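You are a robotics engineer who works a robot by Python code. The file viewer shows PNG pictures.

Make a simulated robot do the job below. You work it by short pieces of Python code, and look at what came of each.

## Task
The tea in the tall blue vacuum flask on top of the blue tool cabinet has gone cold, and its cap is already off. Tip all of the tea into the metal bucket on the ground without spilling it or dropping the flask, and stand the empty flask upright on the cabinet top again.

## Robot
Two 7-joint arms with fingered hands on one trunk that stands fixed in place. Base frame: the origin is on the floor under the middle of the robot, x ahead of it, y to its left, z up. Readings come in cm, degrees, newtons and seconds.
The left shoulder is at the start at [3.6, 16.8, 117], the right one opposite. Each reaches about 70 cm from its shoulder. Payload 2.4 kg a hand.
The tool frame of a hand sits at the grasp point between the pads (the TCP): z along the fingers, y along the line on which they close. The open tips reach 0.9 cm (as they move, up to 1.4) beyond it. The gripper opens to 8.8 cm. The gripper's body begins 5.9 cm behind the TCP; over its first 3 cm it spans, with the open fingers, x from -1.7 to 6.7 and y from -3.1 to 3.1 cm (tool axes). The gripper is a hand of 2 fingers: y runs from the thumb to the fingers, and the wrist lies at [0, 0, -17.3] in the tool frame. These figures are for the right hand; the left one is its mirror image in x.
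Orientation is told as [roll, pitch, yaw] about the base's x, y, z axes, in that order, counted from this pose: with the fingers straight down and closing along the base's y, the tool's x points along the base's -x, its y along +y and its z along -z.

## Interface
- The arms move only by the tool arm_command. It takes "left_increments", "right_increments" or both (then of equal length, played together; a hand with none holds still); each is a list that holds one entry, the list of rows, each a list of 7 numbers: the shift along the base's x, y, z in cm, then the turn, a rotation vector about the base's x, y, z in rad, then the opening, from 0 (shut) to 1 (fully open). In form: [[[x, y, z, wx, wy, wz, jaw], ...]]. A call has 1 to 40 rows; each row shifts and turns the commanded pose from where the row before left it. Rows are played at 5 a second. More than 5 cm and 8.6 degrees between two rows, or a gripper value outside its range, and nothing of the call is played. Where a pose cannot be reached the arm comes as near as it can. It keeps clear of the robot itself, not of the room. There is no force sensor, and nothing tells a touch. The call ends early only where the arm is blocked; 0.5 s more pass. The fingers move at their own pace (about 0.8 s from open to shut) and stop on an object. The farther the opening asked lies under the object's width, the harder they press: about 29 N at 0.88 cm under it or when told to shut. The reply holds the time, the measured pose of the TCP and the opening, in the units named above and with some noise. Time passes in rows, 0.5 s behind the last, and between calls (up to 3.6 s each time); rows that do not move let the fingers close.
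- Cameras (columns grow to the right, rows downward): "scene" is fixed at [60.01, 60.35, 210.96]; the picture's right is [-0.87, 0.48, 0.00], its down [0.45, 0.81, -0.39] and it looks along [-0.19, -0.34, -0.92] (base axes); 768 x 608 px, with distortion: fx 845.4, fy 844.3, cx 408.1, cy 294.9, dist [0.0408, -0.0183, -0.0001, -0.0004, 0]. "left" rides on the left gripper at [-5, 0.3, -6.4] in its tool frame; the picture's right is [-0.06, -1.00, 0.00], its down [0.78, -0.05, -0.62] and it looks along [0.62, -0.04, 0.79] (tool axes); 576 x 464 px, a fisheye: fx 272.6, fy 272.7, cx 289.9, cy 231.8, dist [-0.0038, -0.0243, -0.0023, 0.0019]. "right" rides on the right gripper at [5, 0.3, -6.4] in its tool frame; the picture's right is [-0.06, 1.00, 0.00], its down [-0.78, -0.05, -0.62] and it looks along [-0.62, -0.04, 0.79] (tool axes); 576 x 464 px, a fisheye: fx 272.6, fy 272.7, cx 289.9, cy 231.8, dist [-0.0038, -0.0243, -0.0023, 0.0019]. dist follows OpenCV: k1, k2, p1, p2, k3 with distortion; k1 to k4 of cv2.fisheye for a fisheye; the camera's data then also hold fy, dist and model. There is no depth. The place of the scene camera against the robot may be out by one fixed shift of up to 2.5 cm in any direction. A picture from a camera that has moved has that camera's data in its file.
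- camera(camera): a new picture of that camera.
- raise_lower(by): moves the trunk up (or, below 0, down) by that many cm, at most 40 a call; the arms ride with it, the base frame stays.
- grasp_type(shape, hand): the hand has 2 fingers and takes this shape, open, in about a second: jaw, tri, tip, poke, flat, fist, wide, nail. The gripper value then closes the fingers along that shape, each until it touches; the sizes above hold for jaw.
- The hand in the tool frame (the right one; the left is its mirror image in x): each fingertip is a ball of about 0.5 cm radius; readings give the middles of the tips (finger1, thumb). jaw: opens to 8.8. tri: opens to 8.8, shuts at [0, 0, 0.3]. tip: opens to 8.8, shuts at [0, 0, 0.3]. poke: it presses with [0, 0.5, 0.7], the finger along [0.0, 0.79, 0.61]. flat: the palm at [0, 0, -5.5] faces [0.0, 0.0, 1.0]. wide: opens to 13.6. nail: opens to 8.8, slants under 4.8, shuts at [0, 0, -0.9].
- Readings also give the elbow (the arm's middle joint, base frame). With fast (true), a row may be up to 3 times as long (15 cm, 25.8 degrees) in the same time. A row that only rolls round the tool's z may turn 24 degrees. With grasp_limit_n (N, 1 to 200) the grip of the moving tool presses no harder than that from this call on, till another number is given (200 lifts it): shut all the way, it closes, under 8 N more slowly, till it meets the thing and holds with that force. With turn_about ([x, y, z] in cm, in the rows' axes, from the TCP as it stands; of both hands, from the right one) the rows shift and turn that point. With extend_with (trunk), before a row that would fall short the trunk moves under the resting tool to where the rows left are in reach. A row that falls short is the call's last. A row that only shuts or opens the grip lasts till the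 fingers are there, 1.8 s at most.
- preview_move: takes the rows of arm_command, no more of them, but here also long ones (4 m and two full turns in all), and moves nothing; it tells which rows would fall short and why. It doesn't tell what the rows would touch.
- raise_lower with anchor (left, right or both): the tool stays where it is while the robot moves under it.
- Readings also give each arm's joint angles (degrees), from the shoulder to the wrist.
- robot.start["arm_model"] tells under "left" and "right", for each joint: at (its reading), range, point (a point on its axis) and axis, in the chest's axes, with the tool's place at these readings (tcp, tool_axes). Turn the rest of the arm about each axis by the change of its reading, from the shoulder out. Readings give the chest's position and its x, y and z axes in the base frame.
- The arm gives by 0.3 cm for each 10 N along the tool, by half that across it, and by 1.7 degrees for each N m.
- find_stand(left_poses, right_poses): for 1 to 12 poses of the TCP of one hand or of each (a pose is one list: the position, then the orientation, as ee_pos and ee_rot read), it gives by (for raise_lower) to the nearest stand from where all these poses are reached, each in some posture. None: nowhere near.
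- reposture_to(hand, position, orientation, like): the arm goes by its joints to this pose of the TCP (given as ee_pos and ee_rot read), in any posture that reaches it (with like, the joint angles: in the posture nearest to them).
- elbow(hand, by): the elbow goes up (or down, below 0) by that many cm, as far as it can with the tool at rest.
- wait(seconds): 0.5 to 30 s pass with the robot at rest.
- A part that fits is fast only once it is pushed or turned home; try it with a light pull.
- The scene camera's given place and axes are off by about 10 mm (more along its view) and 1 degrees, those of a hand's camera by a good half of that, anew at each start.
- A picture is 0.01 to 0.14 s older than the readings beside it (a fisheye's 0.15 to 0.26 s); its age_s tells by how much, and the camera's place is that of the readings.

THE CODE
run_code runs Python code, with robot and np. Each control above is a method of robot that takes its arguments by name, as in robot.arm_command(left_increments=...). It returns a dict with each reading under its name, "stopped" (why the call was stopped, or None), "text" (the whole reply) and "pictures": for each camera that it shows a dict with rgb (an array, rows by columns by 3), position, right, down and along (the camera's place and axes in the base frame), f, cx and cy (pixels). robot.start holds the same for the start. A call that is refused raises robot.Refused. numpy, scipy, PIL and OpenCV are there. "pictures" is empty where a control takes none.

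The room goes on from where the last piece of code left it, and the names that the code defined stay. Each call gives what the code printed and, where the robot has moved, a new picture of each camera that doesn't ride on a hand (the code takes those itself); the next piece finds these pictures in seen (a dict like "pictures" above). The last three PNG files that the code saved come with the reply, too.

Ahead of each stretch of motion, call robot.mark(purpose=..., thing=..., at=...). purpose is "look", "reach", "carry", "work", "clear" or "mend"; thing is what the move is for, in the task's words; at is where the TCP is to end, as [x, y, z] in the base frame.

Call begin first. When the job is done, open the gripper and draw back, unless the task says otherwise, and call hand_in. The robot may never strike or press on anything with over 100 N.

Request:
begin()

```text
The code runs in /workdir/runs/start0.
time: 0.0
left_ee_pos: [23.46, 30.81, 127.22]
left_ee_rot: [0.0, 0.1, 0.1]
left_gripper_width: 8.78
left_shape: jaw
left_fingertips: [[-0.08, 4.96, 0.34], [0.07, -5.0, 0.24]]
left_joint angles: [21.7, 132.7, 11.4, 103.3, 139.4, -106.3, 108.2]
left_elbow: [0.28, 36.35, 135.59]
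right_ee_pos: [35.42, 6.16, 128.6]
right_ee_rot: [-0.1, 0.1, 0.0]
right_gripper_width: 8.8
right_shape: jaw
right_fingertips: [[0.01, 4.89, 0.4], [-0.05, -4.87, 0.25]]
right_joint angles: [132.1, -0.9, -81.8, 56.9, 120.9, -115.1, -22.4]
right_elbow: [24.58, -13.64, 134.11]
trunk travel left (down, up): [-40.0, 45.0]
chest position: [1.87, 0.35, 117.2]
chest axes: [[0.9978, 0.0003, -0.0658], [-0.0004, 1.0, -0.0015], [0.0658, 0.0016, 0.9978]]
at 0 s; pictures: scene
```

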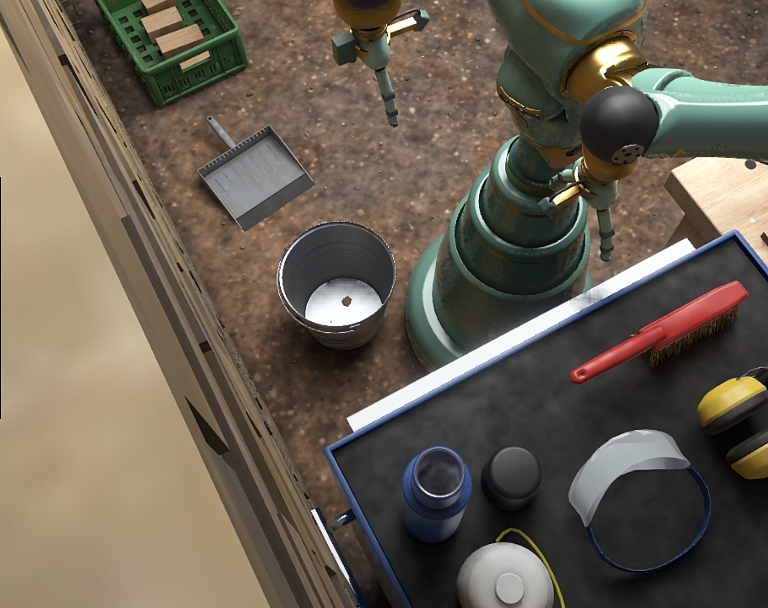

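```python
from PIL import Image
import cv2, json
print(robot.start.keys())
for k,v in robot.start.items():
    if k not in('pictures','text'): print(k, v)
P={}
for c in ['scene','left','right']:
    r=robot.camera(camera=c)
    p=r['pictures'][c]
    P[c]=p
    print(c,{k:v for k,v in p.items() if k!='rgb'})
    im=Image.fromarray(p['rgb'])
    im.resize((im.width*2,im.height*2),Image.LANCZOS).save(f'{c}0.png')
```

```text
dict_keys(['stopped', 'text', 'time', 'left_ee_pos', 'left_ee_rot', 'left_gripper_width', 'left_shape', 'left_fingertips', 'left_joint angles', 'left_elbow', 'right_ee_pos', 'right_ee_rot', 'right_gripper_width', 'right_shape', 'right_fingertips', 'right_joint angles', 'right_elbow', 'trunk travel left (down, up)', 'chest position', 'chest axes', 'pictures', 'arm_model'])
stopped None
time 0.0
left_ee_pos [23.46, 30.81, 127.22]
left_ee_rot [0.0, 0.1, 0.1]
left_gripper_width 8.78
left_shape jaw
left_fingertips [[-0.08, 4.96, 0.34], [0.07, -5.0, 0.24]]
left_joint angles [21.7, 132.7, 11.4, 103.3, 139.4, -106.3, 108.2]
left_elbow [0.28, 36.35, 135.59]
right_ee_pos [35.42, 6.16, 128.6]
right_ee_rot [-0.1, 0.1, 0.0]
right_gripper_width 8.8
right_shape jaw
right_fingertips [[0.01, 4.89, 0.4], [-0.05, -4.87, 0.25]]
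right_joint angles [132.1, -0.9, -81.8, 56.9, 120.9, -115.1, -22.4]
right_elbow [24.58, -13.64, 134.11]
trunk travel left (down, up) [-40.0, 45.0]
chest position [1.87, 0.35, 117.2]
chest axes [[0.9978, 0.0003, -0.0658], [-0.0004, 1.0, -0.0015], [0.0658, 0.0016, 0.9978]]
arm_model {'left': {'at': [21.71, 132.71, 11.41, 103.33, 139.43, -106.3, 108.24], 'range': [[-66.0, 170.0], [-23.0, 147.0], [-147.0, 147.0], [2.0, 144.0], [-164.0, 164.0], [-115.0, 115.0], [-172.0, 172.0]], 'point': [[1.7, 10.19, 0.04], [1.7, 16.6, 0.05], [-0.34, 22.56, 5.17], [-2.77, 36.07, 18.48], [4.21, 35.55, 23.2], [19.33, 30.45, 28.98], [19.7, 30.46, 23.49]], 'axis': [[0.0001, -1.0, -0.0015], [0.9282, -0.0005, 0.3722], [0.2525, -0.7338, -0.6307], [0.4517, 0.6658, -0.5939], [-0.8909, 0.3005, -0.3407], [-0.3116, -0.9499, -0.023], [-0.0673, -0.0021, 0.9977]], 'slides': [False, False, False, False, False, False, False], 'tcp': [20.49, 30.49, 11.71], 'tool_axes': [[-0.9977, -0.0005, -0.0673], [-0.0006, 1.0, 0.002], [0.0673, 0.0021, -0.9977]]}, 'right': {'at': [132.14, -0.87, -81.84, 56.88, 120.91, -115.11, -22.36], 'range': [[-66.0, 170.0], [-23.0, 147.0], [-147.0, 147.0], [2.0, 144.0], [-164.0, 164.0], [-115.0, 115.0], [-172.0, 172.0]], 'point': [[1.71, -10.55, 0.01], [1.71, -16.96, 0.0], [7.71, -16.85, 5.46], [21.42, -13.86, 18.46], [25.79, -8.63, 23.44], [31.13, 5.57, 31.05], [31.5, 5.59, 25.56]], 'axis': [[0.0001, -1.0, -0.0015], [0.6728, 0.0012, -0.7398], [0.7397, 0.0143, 0.6728], [-0.6644, -0.143, 0.7335], [0.3147, 0.8367, 0.4482], [0.9229, -0.3801, 0.0616], [0.0674, 0.002, -0.9977]], 'slides': [False, False, False, False, False, False, False], 'tcp': [32.3, 5.61, 13.78], 'tool_axes': [[-0.9977, -0.0004, -0.0674], [-0.0005, 1.0, 0.002], [0.0674, 0.002, -0.9977]]}}
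scene {'position': array([ 60.01,  60.35, 210.96]), 'right': array([-0.8745,  0.485 ,  0.    ]), 'down': array([ 0.4467,  0.8054, -0.3897]), 'along': array([-0.189 , -0.3408, -0.9209]), 'f': 845.4, 'cx': 408.1, 'cy': 294.9, 'fy': 844.3, 'dist': array([ 0.0408, -0.0183, -0.0001, -0.0004,  0.    ]), 'model': 'radial', 'age_s': 0.019}
left {'position': array([ 28.59,  31.14, 133.77]), 'right': array([ 6.32e-02, -9.98e-01,  8.00e-04]), 'down': array([-0.7832, -0.0491,  0.6198]), 'along': array([-0.6185, -0.0398, -0.7848]), 'f': 272.6, 'cx': 289.9, 'cy': 231.8, 'fy': 272.7, 'dist': array([-0.0038, -0.0243, -0.0023,  0.0019]), 'model': 'fisheye', 'age_s': 0.249}
right {'position': array([ 30.29,   6.24, 134.96]), 'right': array([ 0.0625,  0.998 , -0.0016]), 'down': array([ 0.7853, -0.0482,  0.6172]), 'along': array([ 0.6159, -0.0399, -0.7868]), 'f': 272.6, 'cx': 289.9, 'cy': 231.8, 'fy': 272.7, 'dist': array([-0.0038, -0.0243, -0.0023,  0.0019]), 'model': 'fisheye', 'age_s': 0.185}
at 0 s; pictures: scene0.png, left0.png, right0.png
```

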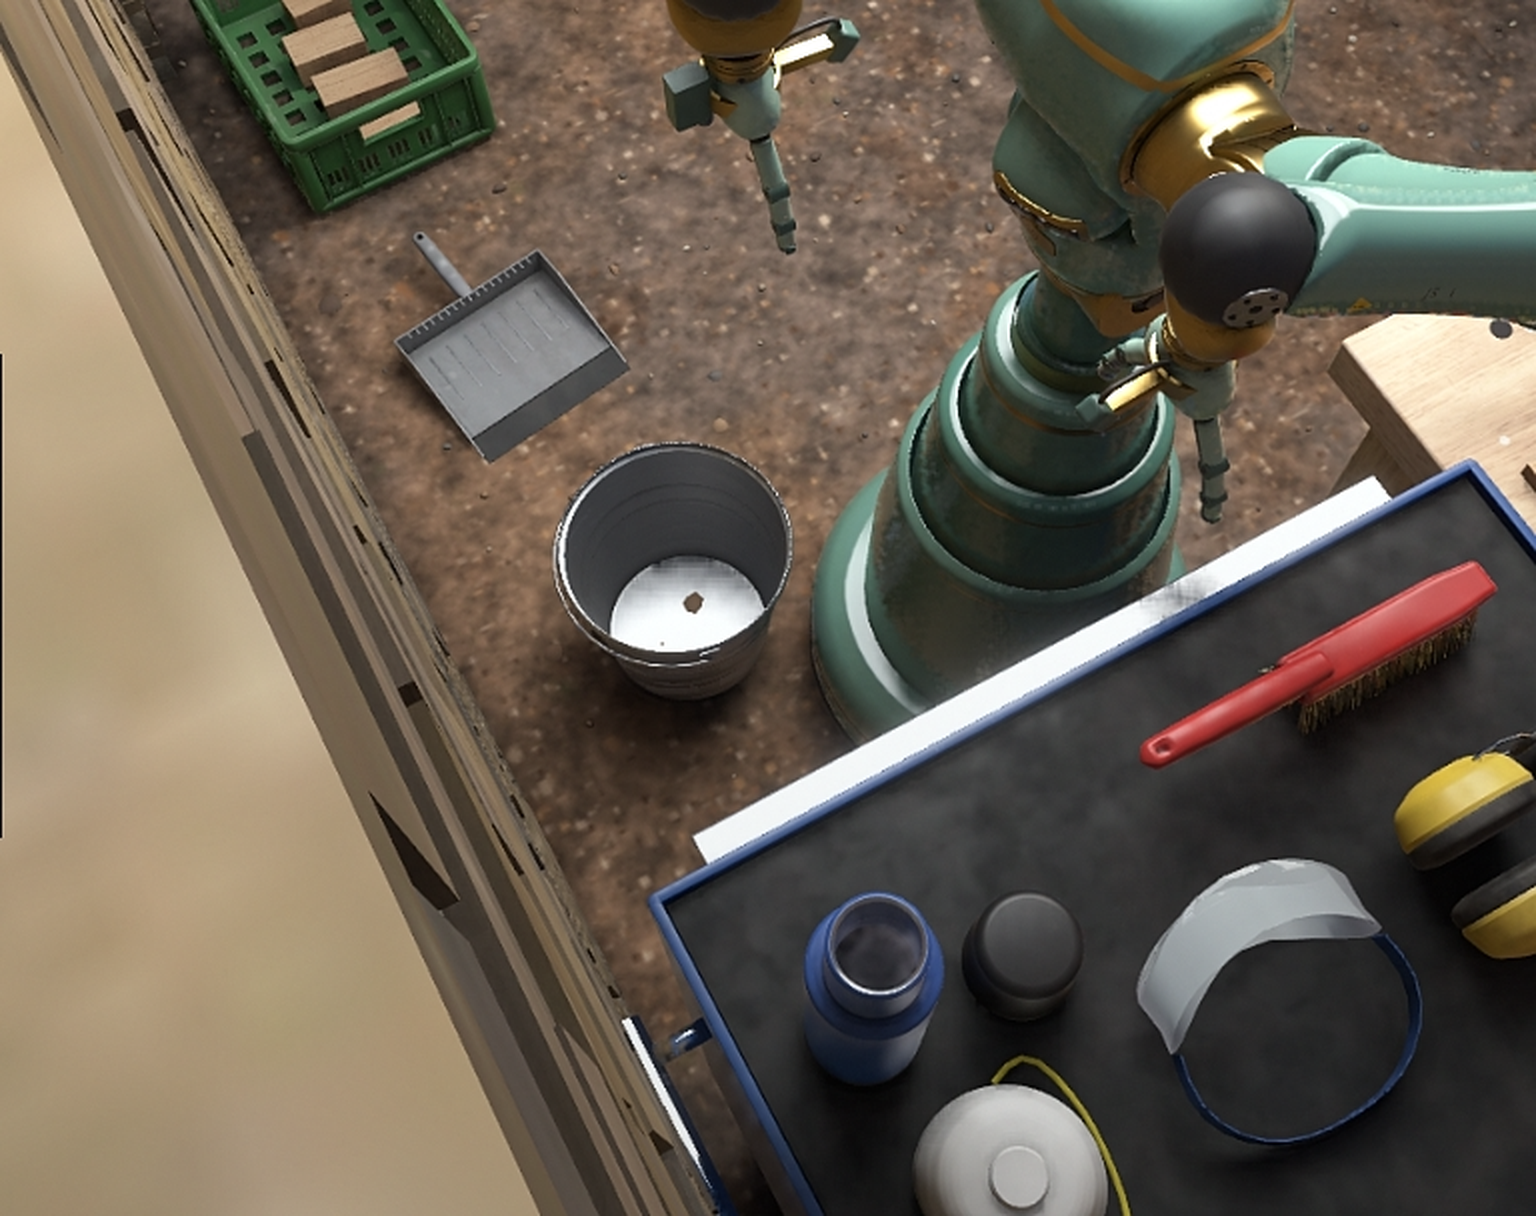

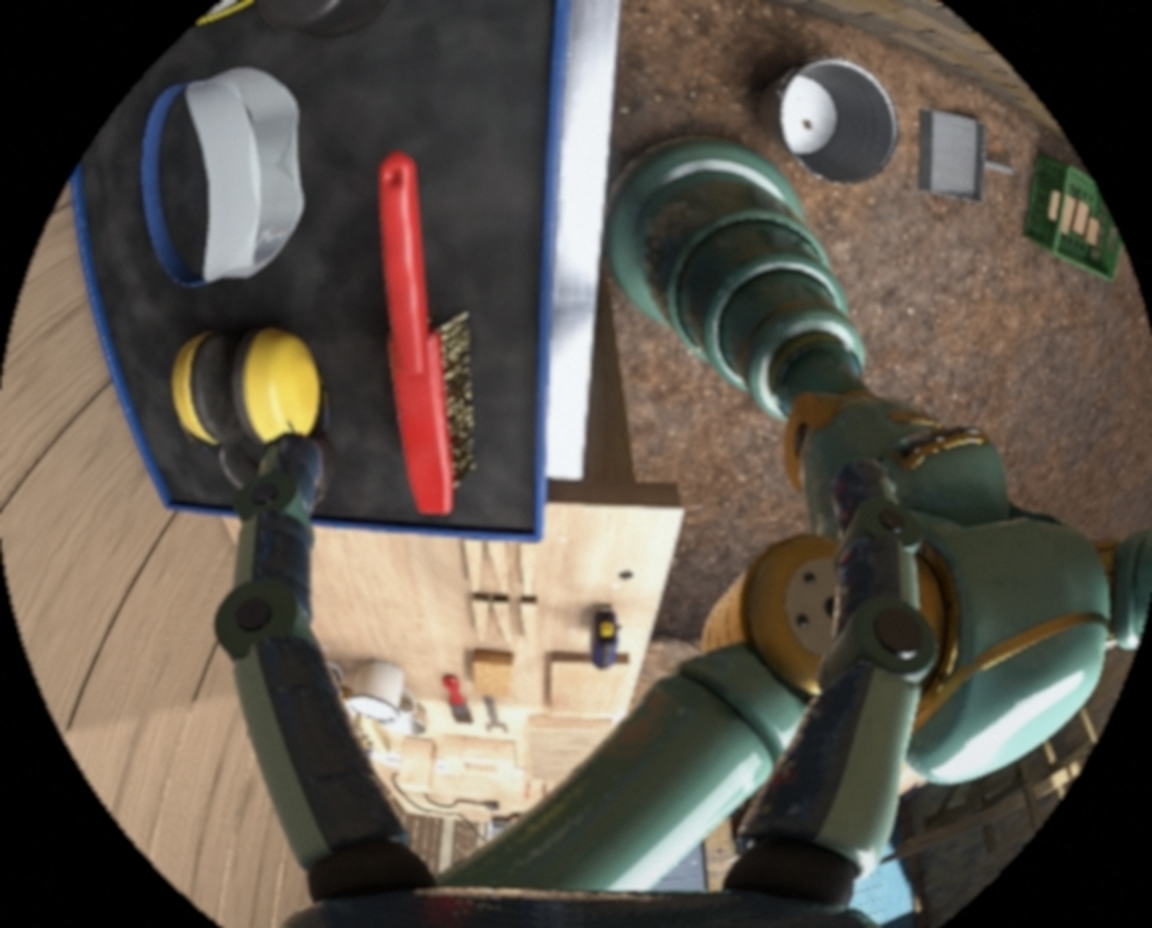

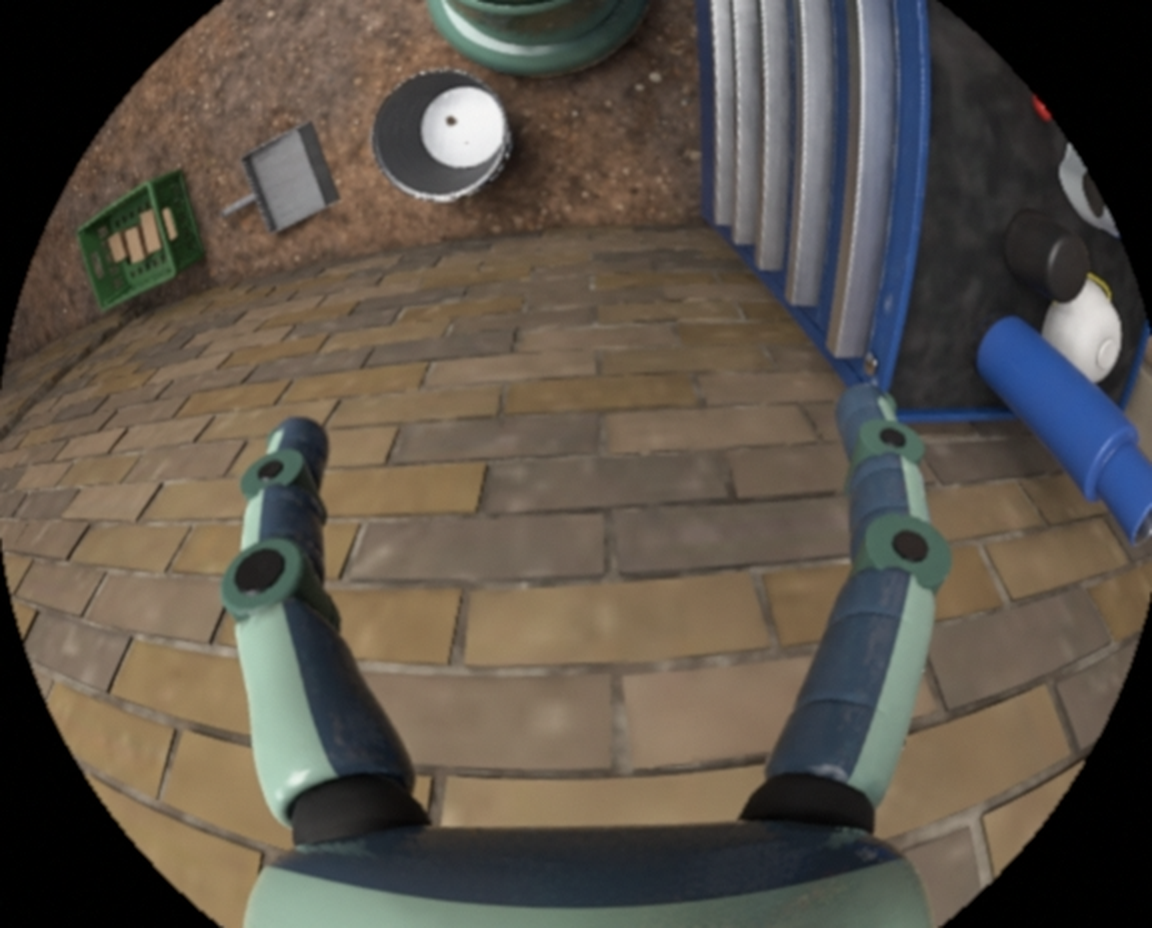

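```python
def K(p): return np.array([[p['f'],0,p['cx']],[0,p['fy'],p['cy']],[0,0,1.]])
def Rc(p): return np.array([p['right'],p['down'],p['along']])
def ray(p,u,v):
    pt=np.array([[[u,v]]],float)
    if p['model']=='fisheye':
        x=(u-p['cx'])/p['f']; y=(v-p['cy'])/p['fy']; td=np.hypot(x,y); th=td; k=p['dist']
        for _ in range(30):
            f=th*(1+k[0]*th**2+k[1]*th**4+k[2]*th**6+k[3]*th**8)-td
            df=1+3*k[0]*th**2+5*k[1]*th**4+7*k[2]*th**6+9*k[3]*th**8
            th-=f/df
        d=np.array([x/max(td,1e-9)*np.sin(th),y/max(td,1e-9)*np.sin(th),np.cos(th)])
    else:
        q=cv2.undistortPoints(pt,K(p),np.array(p['dist']))[0,0]
        d=np.array([q[0],q[1],1.])
    d=Rc(p).T@d
    return d/np.linalg.norm(d)
def proj(p,X):
    X=np.atleast_2d(np.array(X,float))
    c=(X-p['position'])@Rc(p).T
    if p['model']=='fisheye':
        r=np.hypot(c[:,0],c[:,1]); th=np.arctan2(r,c[:,2]); k=p['dist']
        td=th*(1+k[0]*th**2+k[1]*th**4+k[2]*th**6+k[3]*th**8)
        return np.c_[p['cx']+p['f']*td*c[:,0]/r, p['cy']+p['fy']*td*c[:,1]/r]
    else:
        uv,_=cv2.projectPoints(c,np.zeros(3),np.zeros(3),K(p),np.array(p['dist']))
        return uv[:,0,:]
def atz(p,u,v,z):
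    d=ray(p,u,v); t=(z-p['position'][2])/d[2]; return p['position']+t*d
def tri(obs):
    A=np.zeros((3,3));b=np.zeros(3)
    for p,u,v in obs:
        d=ray(p,u,v); M=np.eye(3)-np.outer(d,d); A+=M; b+=M@p['position']
    X=np.linalg.solve(A,b)
    res=[np.linalg.norm(np.cross(X-p['position'],ray(p,u,v))) for p,u,v in obs]
    return X.round(2),np.round(res,2)
def crop(p,box,s,name,pts=None,gamma=1.0):
    a=p['rgb']
    if gamma!=1: a=(255*(a/255.)**gamma).astype(np.uint8)
    im=Image.fromarray(a).crop(box); im=im.resize((im.width*s,im.height*s),Image.BICUBIC)
    a=np.array(im)
    if pts is not None:
        for q in pts:
            cv2.circle(a,(int(round((q[0]+0.5-box[0])*s)),int(round((q[1]+0.5-box[1])*s))),1,(255,0,0),-1)
    Image.fromarray(a).save(name)
crop(P['scene'],(380,420,580,608),6,'a.png',gamma=0.7)
crop(P['right'],(440,80,576,290),6,'b.png',gamma=0.8)
crop(P['scene'],(260,200,420,370),6,'c.png',gamma=0.8)
S,L,R_=P['scene'],P['left'],P['right']
print('bucket spot',tri([(S,346.5,301),(L,403.5,62),(R_,225.5,60)]))
print('dustpan handle',tri([(S,209.5,118),(L,504,84.5),(R_,113,105)]))
print('cab corner',tri([(S,326,450),(R_,442,208)]))
print('cab corner2',tri([(S,736,231),(L,270,268)]))
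print('brush hole',tri([(S,580,372.5),(L,198.5,88)]))
print('mask knob',tri([(S,509,588),(R_,553,176)]))
print('cap top',tri([(S,514,471),(R_,534,134)]))
```

```text
bucket spot (array([ 31.51, -25.41,  -3.13]), array([0.22, 0.3 , 0.51]))
dustpan handle (array([ 40.51, -96.42,  -2.28]), array([1.05, 0.57, 0.89]))
cab corner (array([57.03, 32.94, 96.36]), array([0.51, 0.51]))
cab corner2 (array([-13.42,  32.44,  93.6 ]), array([0.35, 0.35]))
brush hole (array([ 23.88,  41.25, 103.37]), array([0.49, 0.49]))
mask knob (array([ 45.67,  59.79, 100.73]), array([0.14, 0.14]))
cap top (array([ 37.73,  47.96, 101.2 ]), array([0.22, 0.22]))
at 0 s; pictures: a.png, b.png, c.png
```

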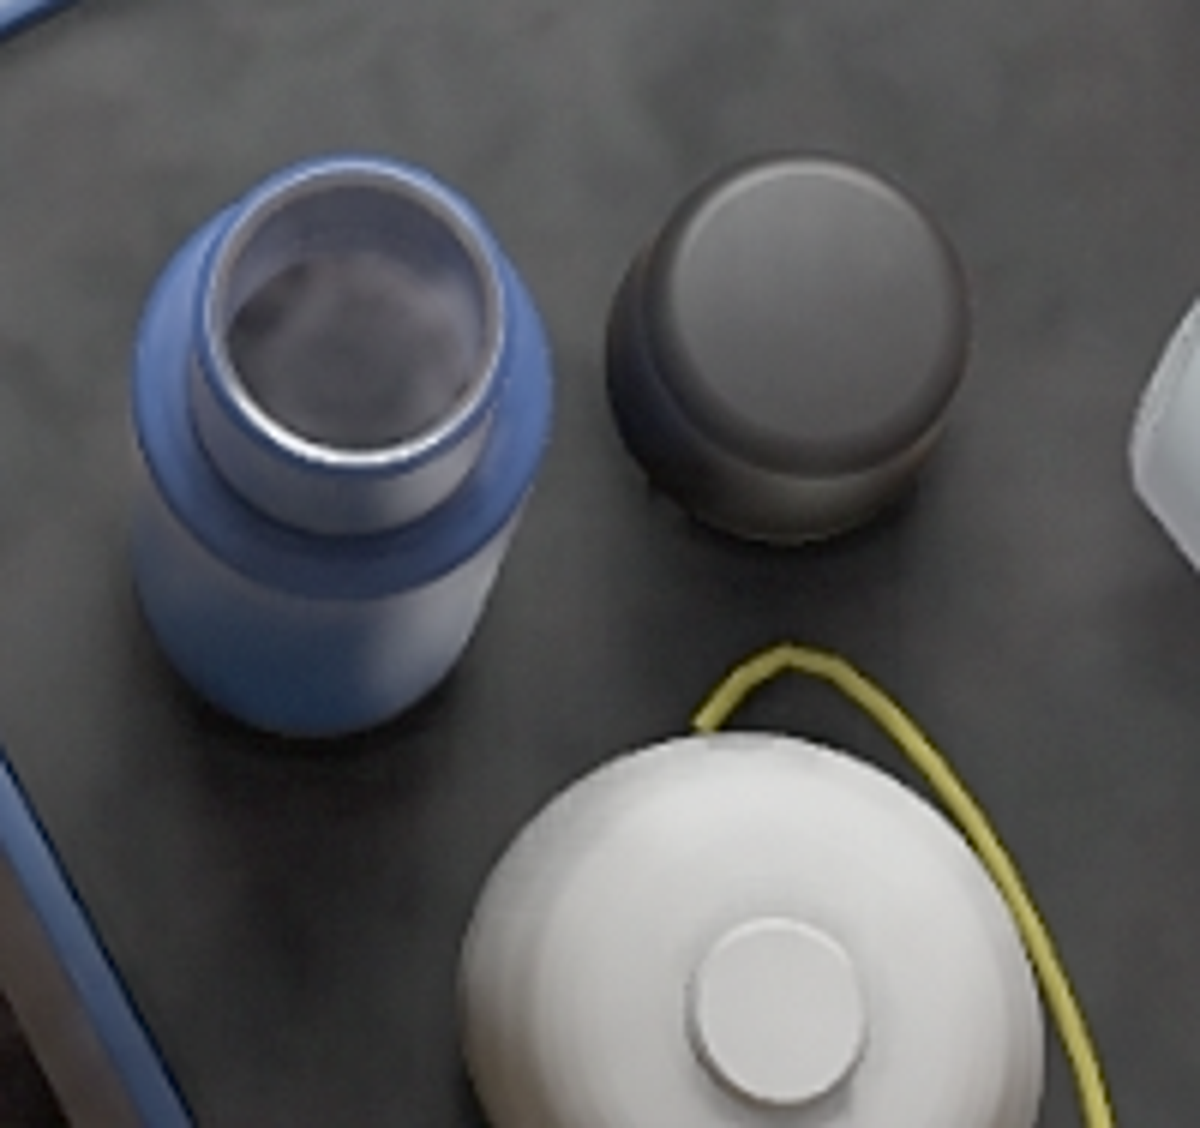

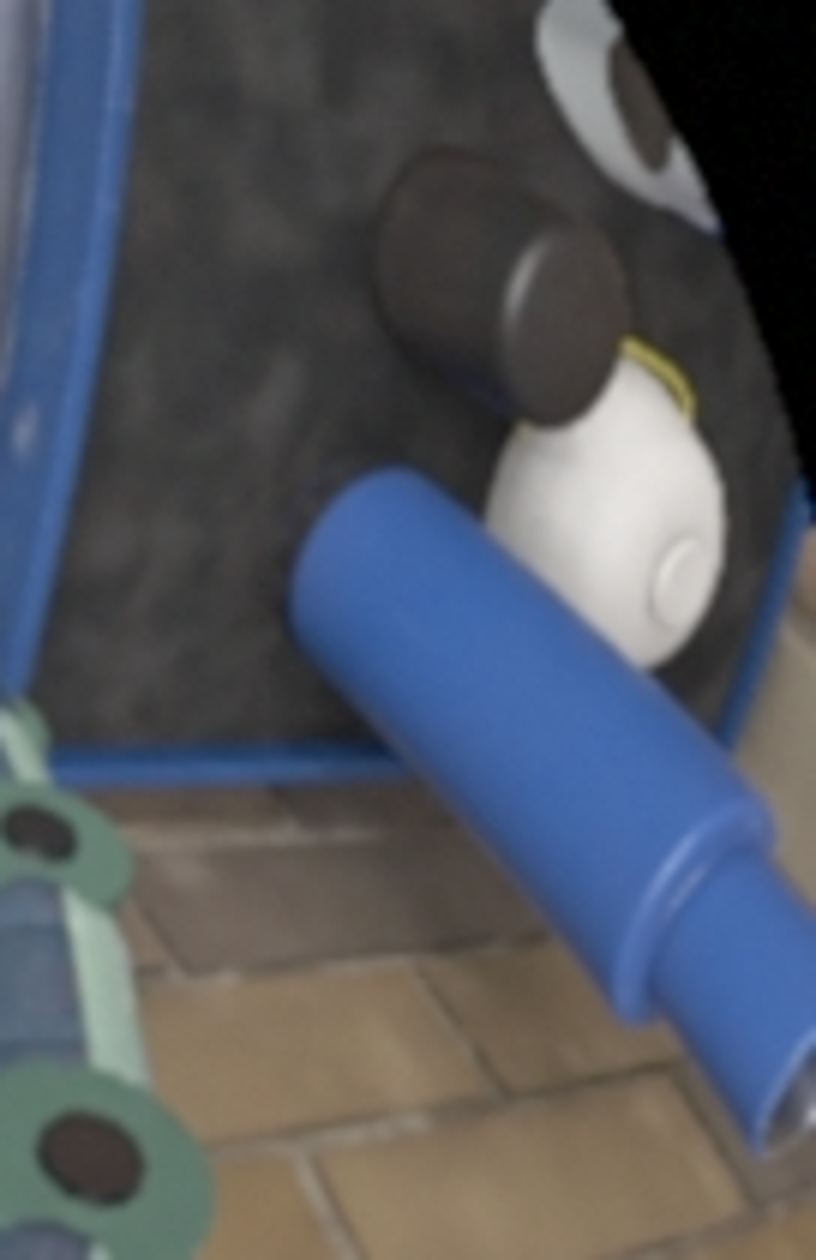

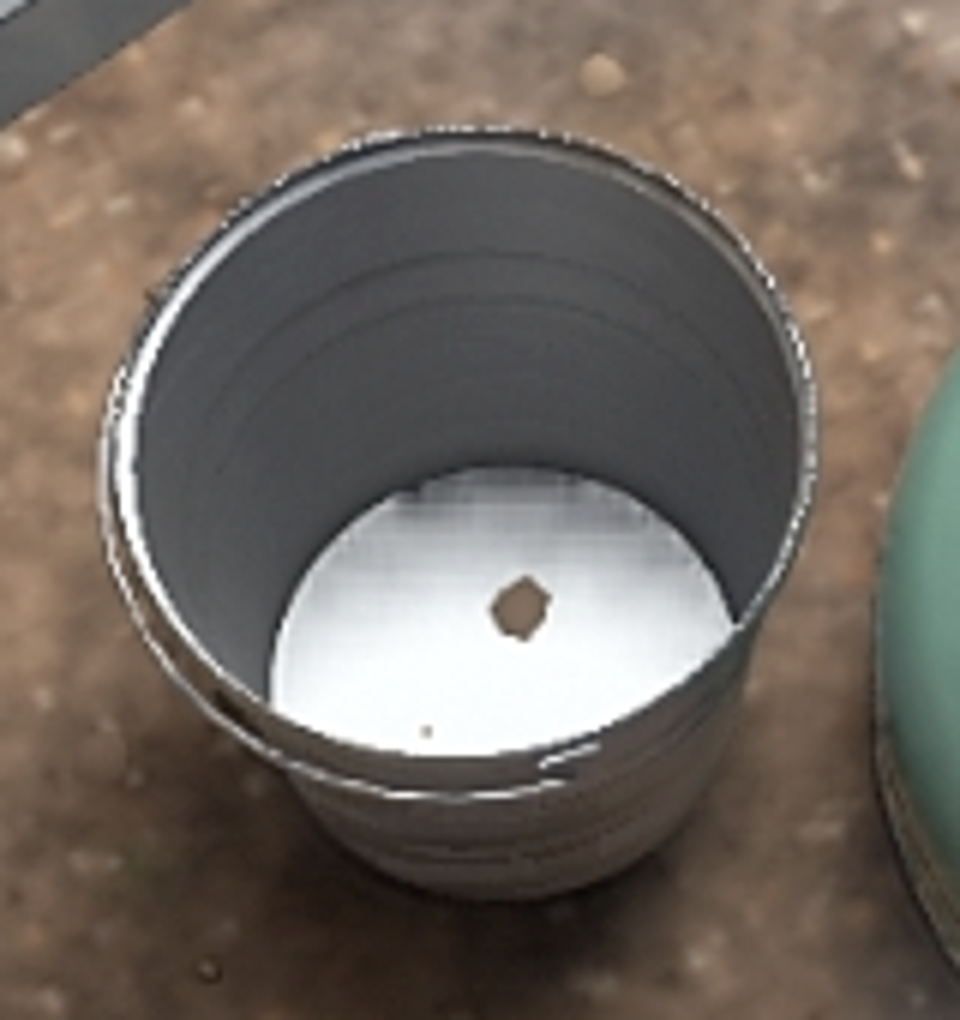

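```python
from scipy.spatial.transform import Rotation as Rot
R0=np.diag([-1.,1,-1])
def toolR(rpy): return Rot.from_euler('xyz',rpy,degrees=True).as_matrix()@R0
def rpyof(R): return Rot.from_matrix(R@R0.T).as_euler('xyz',degrees=True)
st=robot.start
pts=[]
for h in['left','right']:
    Rt=toolR(st[h+'_ee_rot'])
    for t in st[h+'_fingertips']:
        X=np.array(st[h+'_ee_pos'])+Rt@np.array(t); pts.append(X); print(h,X.round(2),proj(S,X).round(1),proj(P[h],X).round(1))
    X=np.array(st[h+'_ee_pos'])+Rt@np.array([0,0,-17.3]); pts.append(X); print('wrist',proj(S,X))
    pts.append(P[h]['position']); print('cam',proj(S,P[h]['position']))
uv=proj(S,np.array(pts))
crop(S,(320,0,460,150),7,'a.png',uv,0.8)
crop(S,(520,70,680,280),5,'b.png',uv,0.8)
crop(L,(280,0,576,200),4,'c.png',None,0.8)
```

```text
left [ 23.53  35.77 126.88] [[590.6 264.6]] [[144.8 216.1]]
left [ 23.4   25.81 126.98] [[542.7 194.1]] [[430.7 235.2]]
wrist [[599.15707945 140.86412885]]
cam [[537.60583977 222.20475933]]
right [ 35.41  11.05 128.19] [[387.3 135.2]] [[440.4 220.4]]
right [ 35.47   1.29 128.36] [[347.7  73.7]] [[156.  238.5]]
wrist [[359.03171945  -3.9649271 ]]
cam [[405.78783965  49.53515328]]
at 0 s; pictures: a.png, b.png, c.png
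```

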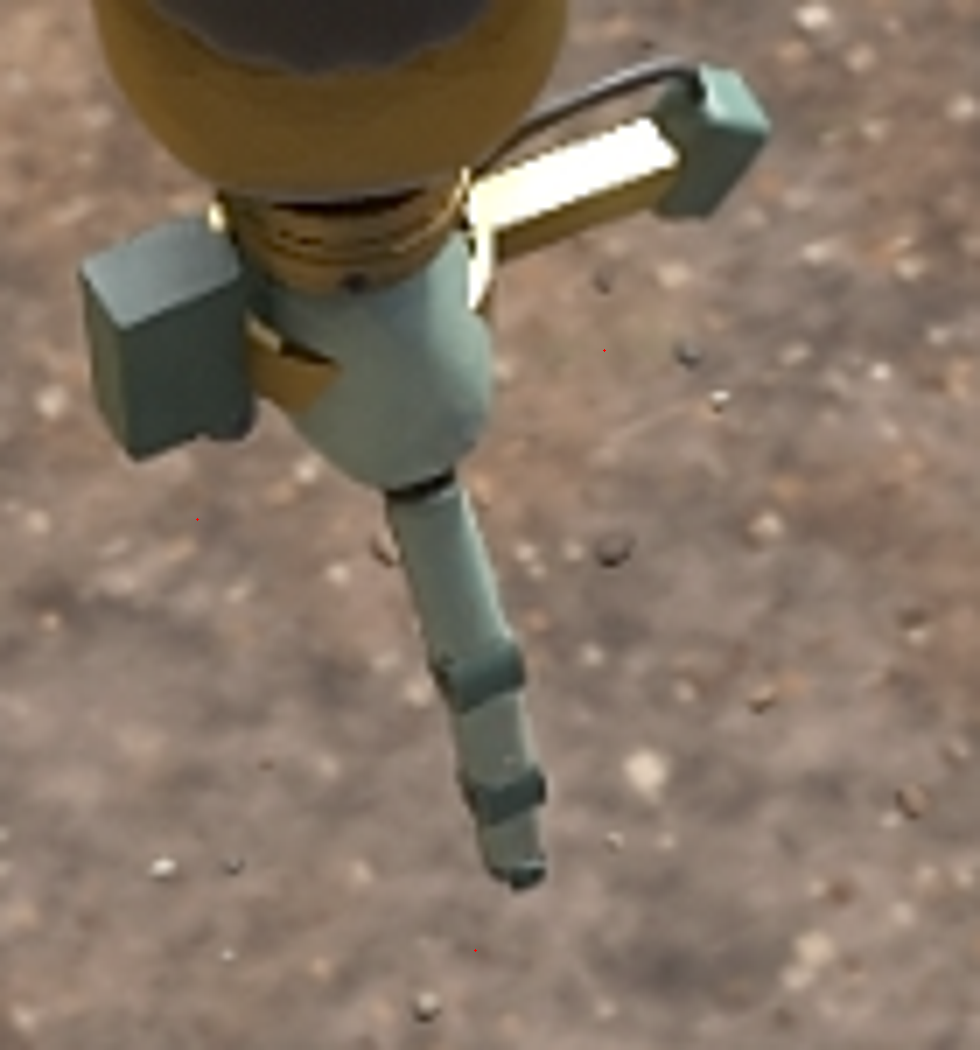

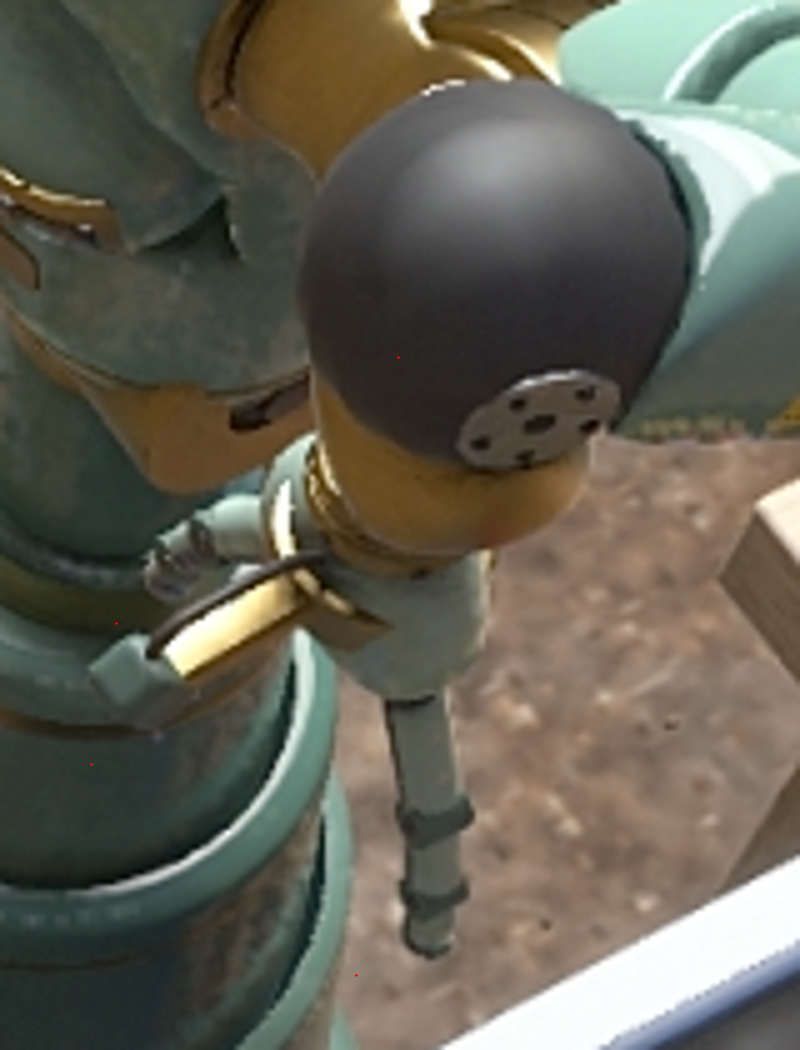

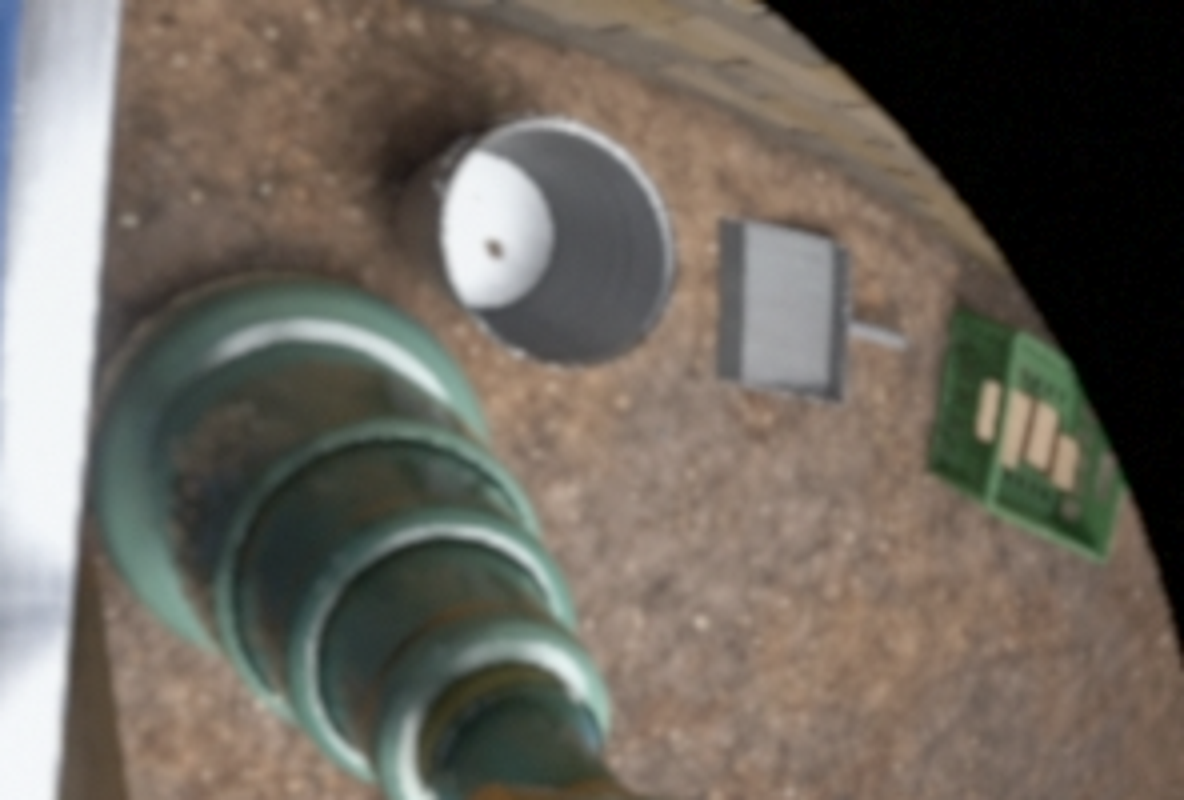

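```python
def gcrop(p,box,s,name,gamma=0.8,step=10,pts=None):
    a=(255*(p['rgb']/255.)**gamma).astype(np.uint8)
    im=Image.fromarray(a).crop(box); im=im.resize((im.width*s,im.height*s),Image.BICUBIC)
    a=np.array(im)
    for u in range((box[0]+step-1)//step*step,box[2],step):
        x=int((u+0.5-box[0])*s); cv2.line(a,(x,0),(x,8),(255,255,0),1)
        if u%(2*step)==0: cv2.putText(a,str(u),(x-12,22),0,0.4,(255,255,0),1)
    for v in range((box[1]+step-1)//step*step,box[3],step):
        y=int((v+0.5-box[1])*s); cv2.line(a,(0,y),(8,y),(255,255,0),1)
        if v%(2*step)==0: cv2.putText(a,str(v),(10,y+4),0,0.4,(255,255,0),1)
    if pts is not None:
        for q in pts:
            cv2.circle(a,(int(round((q[0]+0.5-box[0])*s)),int(round((q[1]+0.5-box[1])*s))),2,(255,0,0),-1)
    Image.fromarray(a).save(name)
gcrop(S,(100,0,330,240),5,'a.png')
gcrop(R_,(20,10,280,170),5,'b.png')
gcrop(R_,(380,120,576,300),6,'c.png')
```

```text
at 0 s; pictures: a.png, b.png, c.png
```

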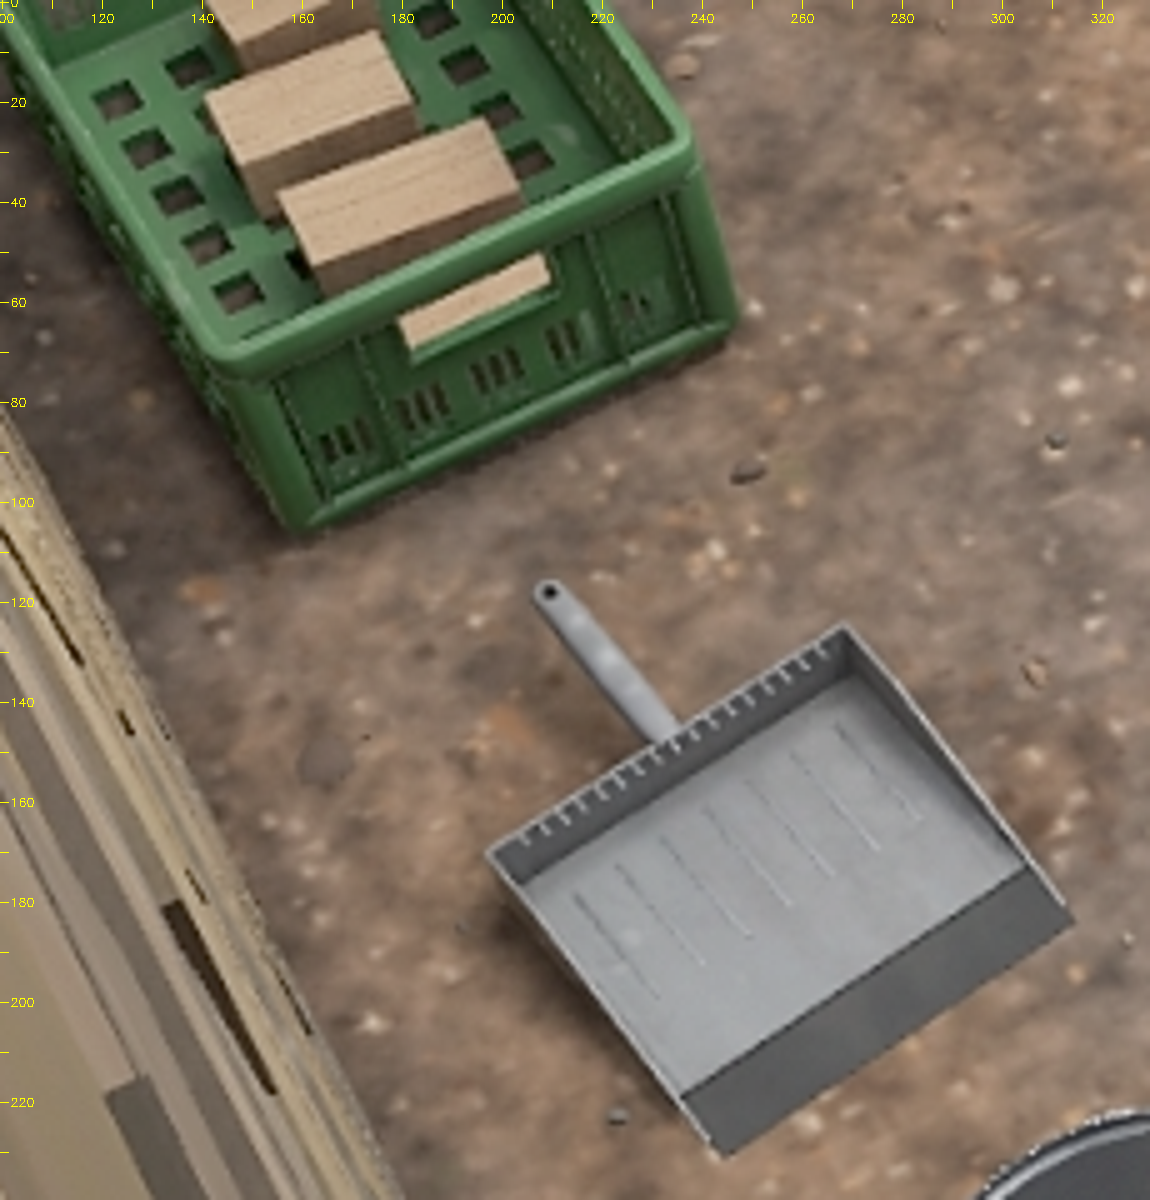

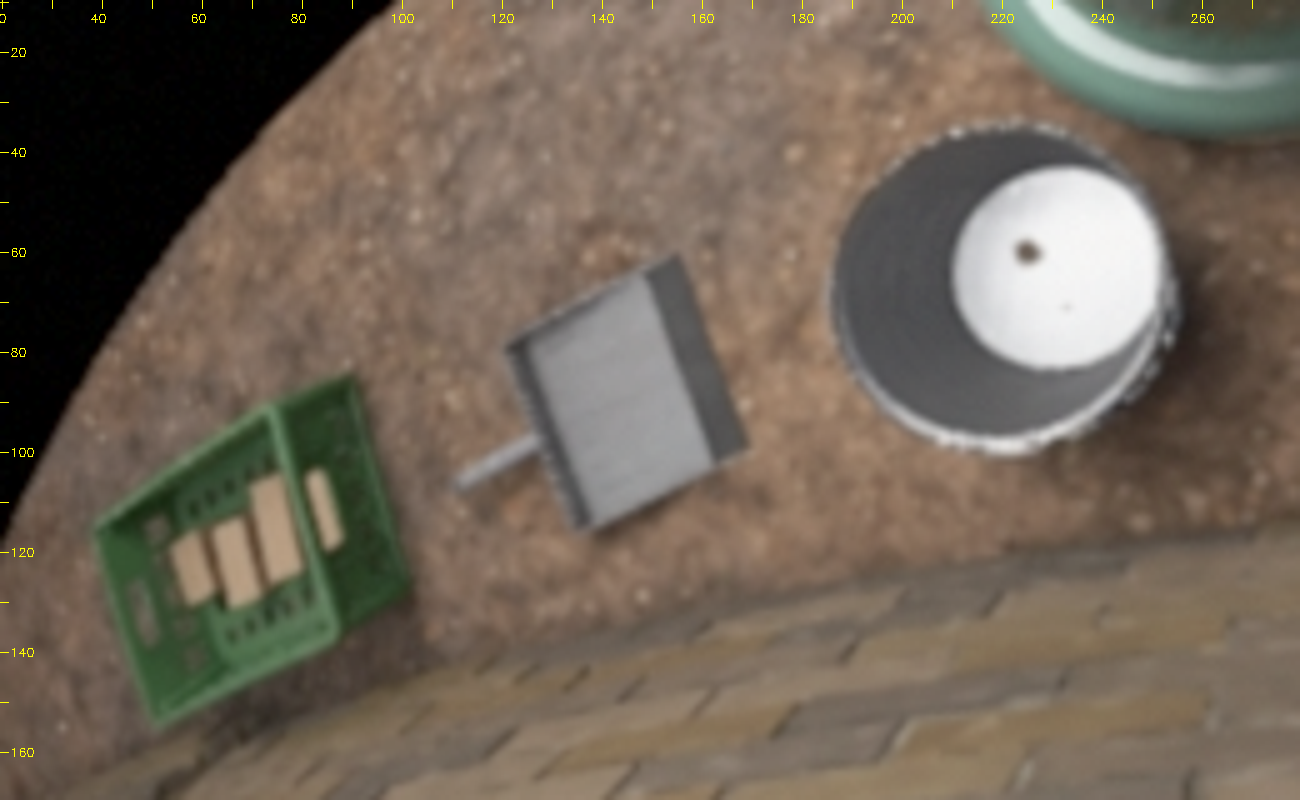

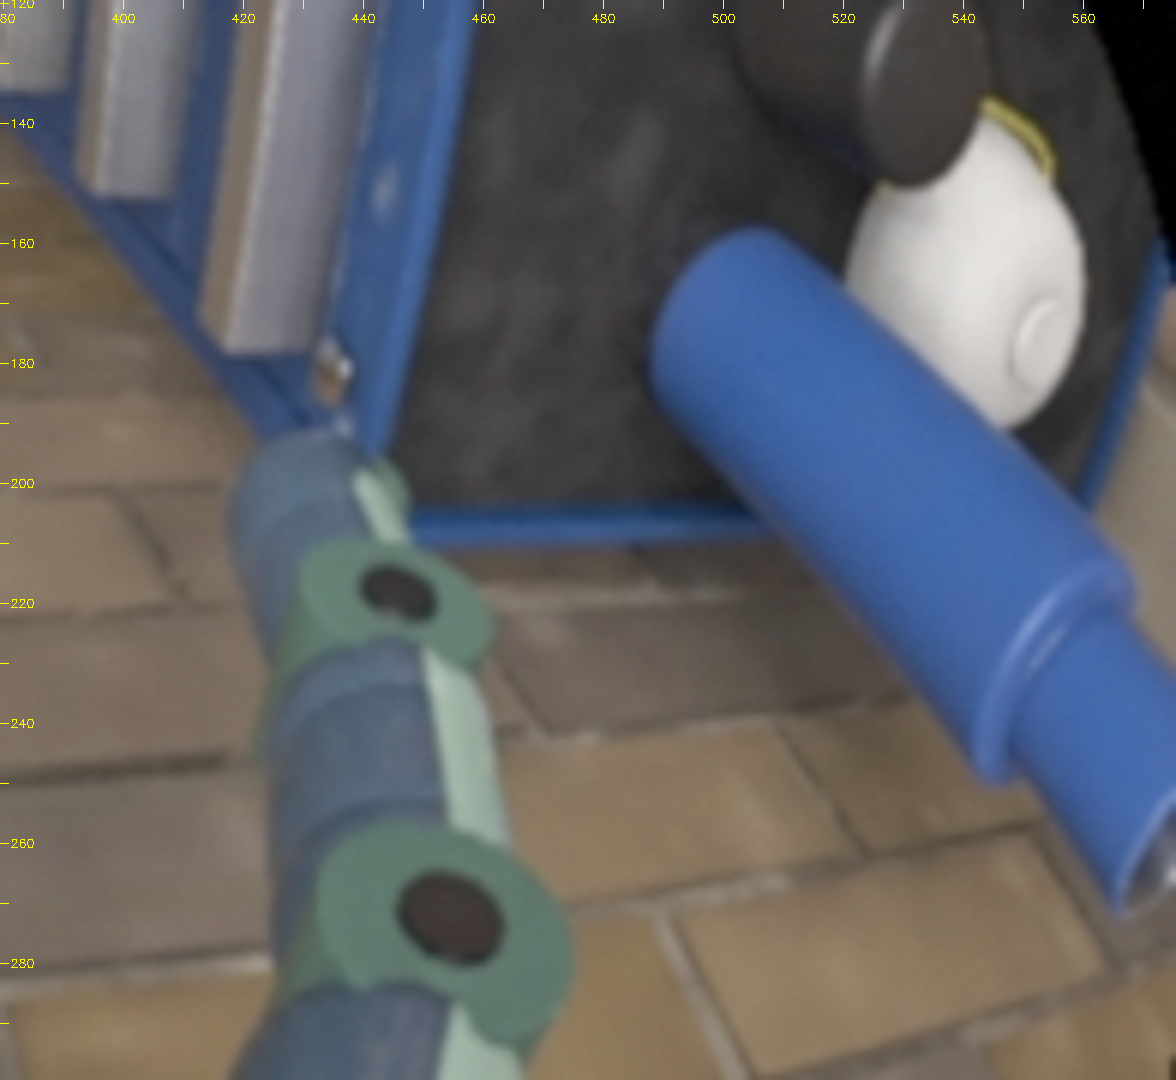

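```python
gcrop(L,(60,0,340,300),4,'a.png')
gcrop(S,(540,210,768,480),4,'b.png')
gcrop(S,(300,390,480,560),6,'c.png')
```

```text
at 0 s; pictures: a.png, b.png, c.png
```

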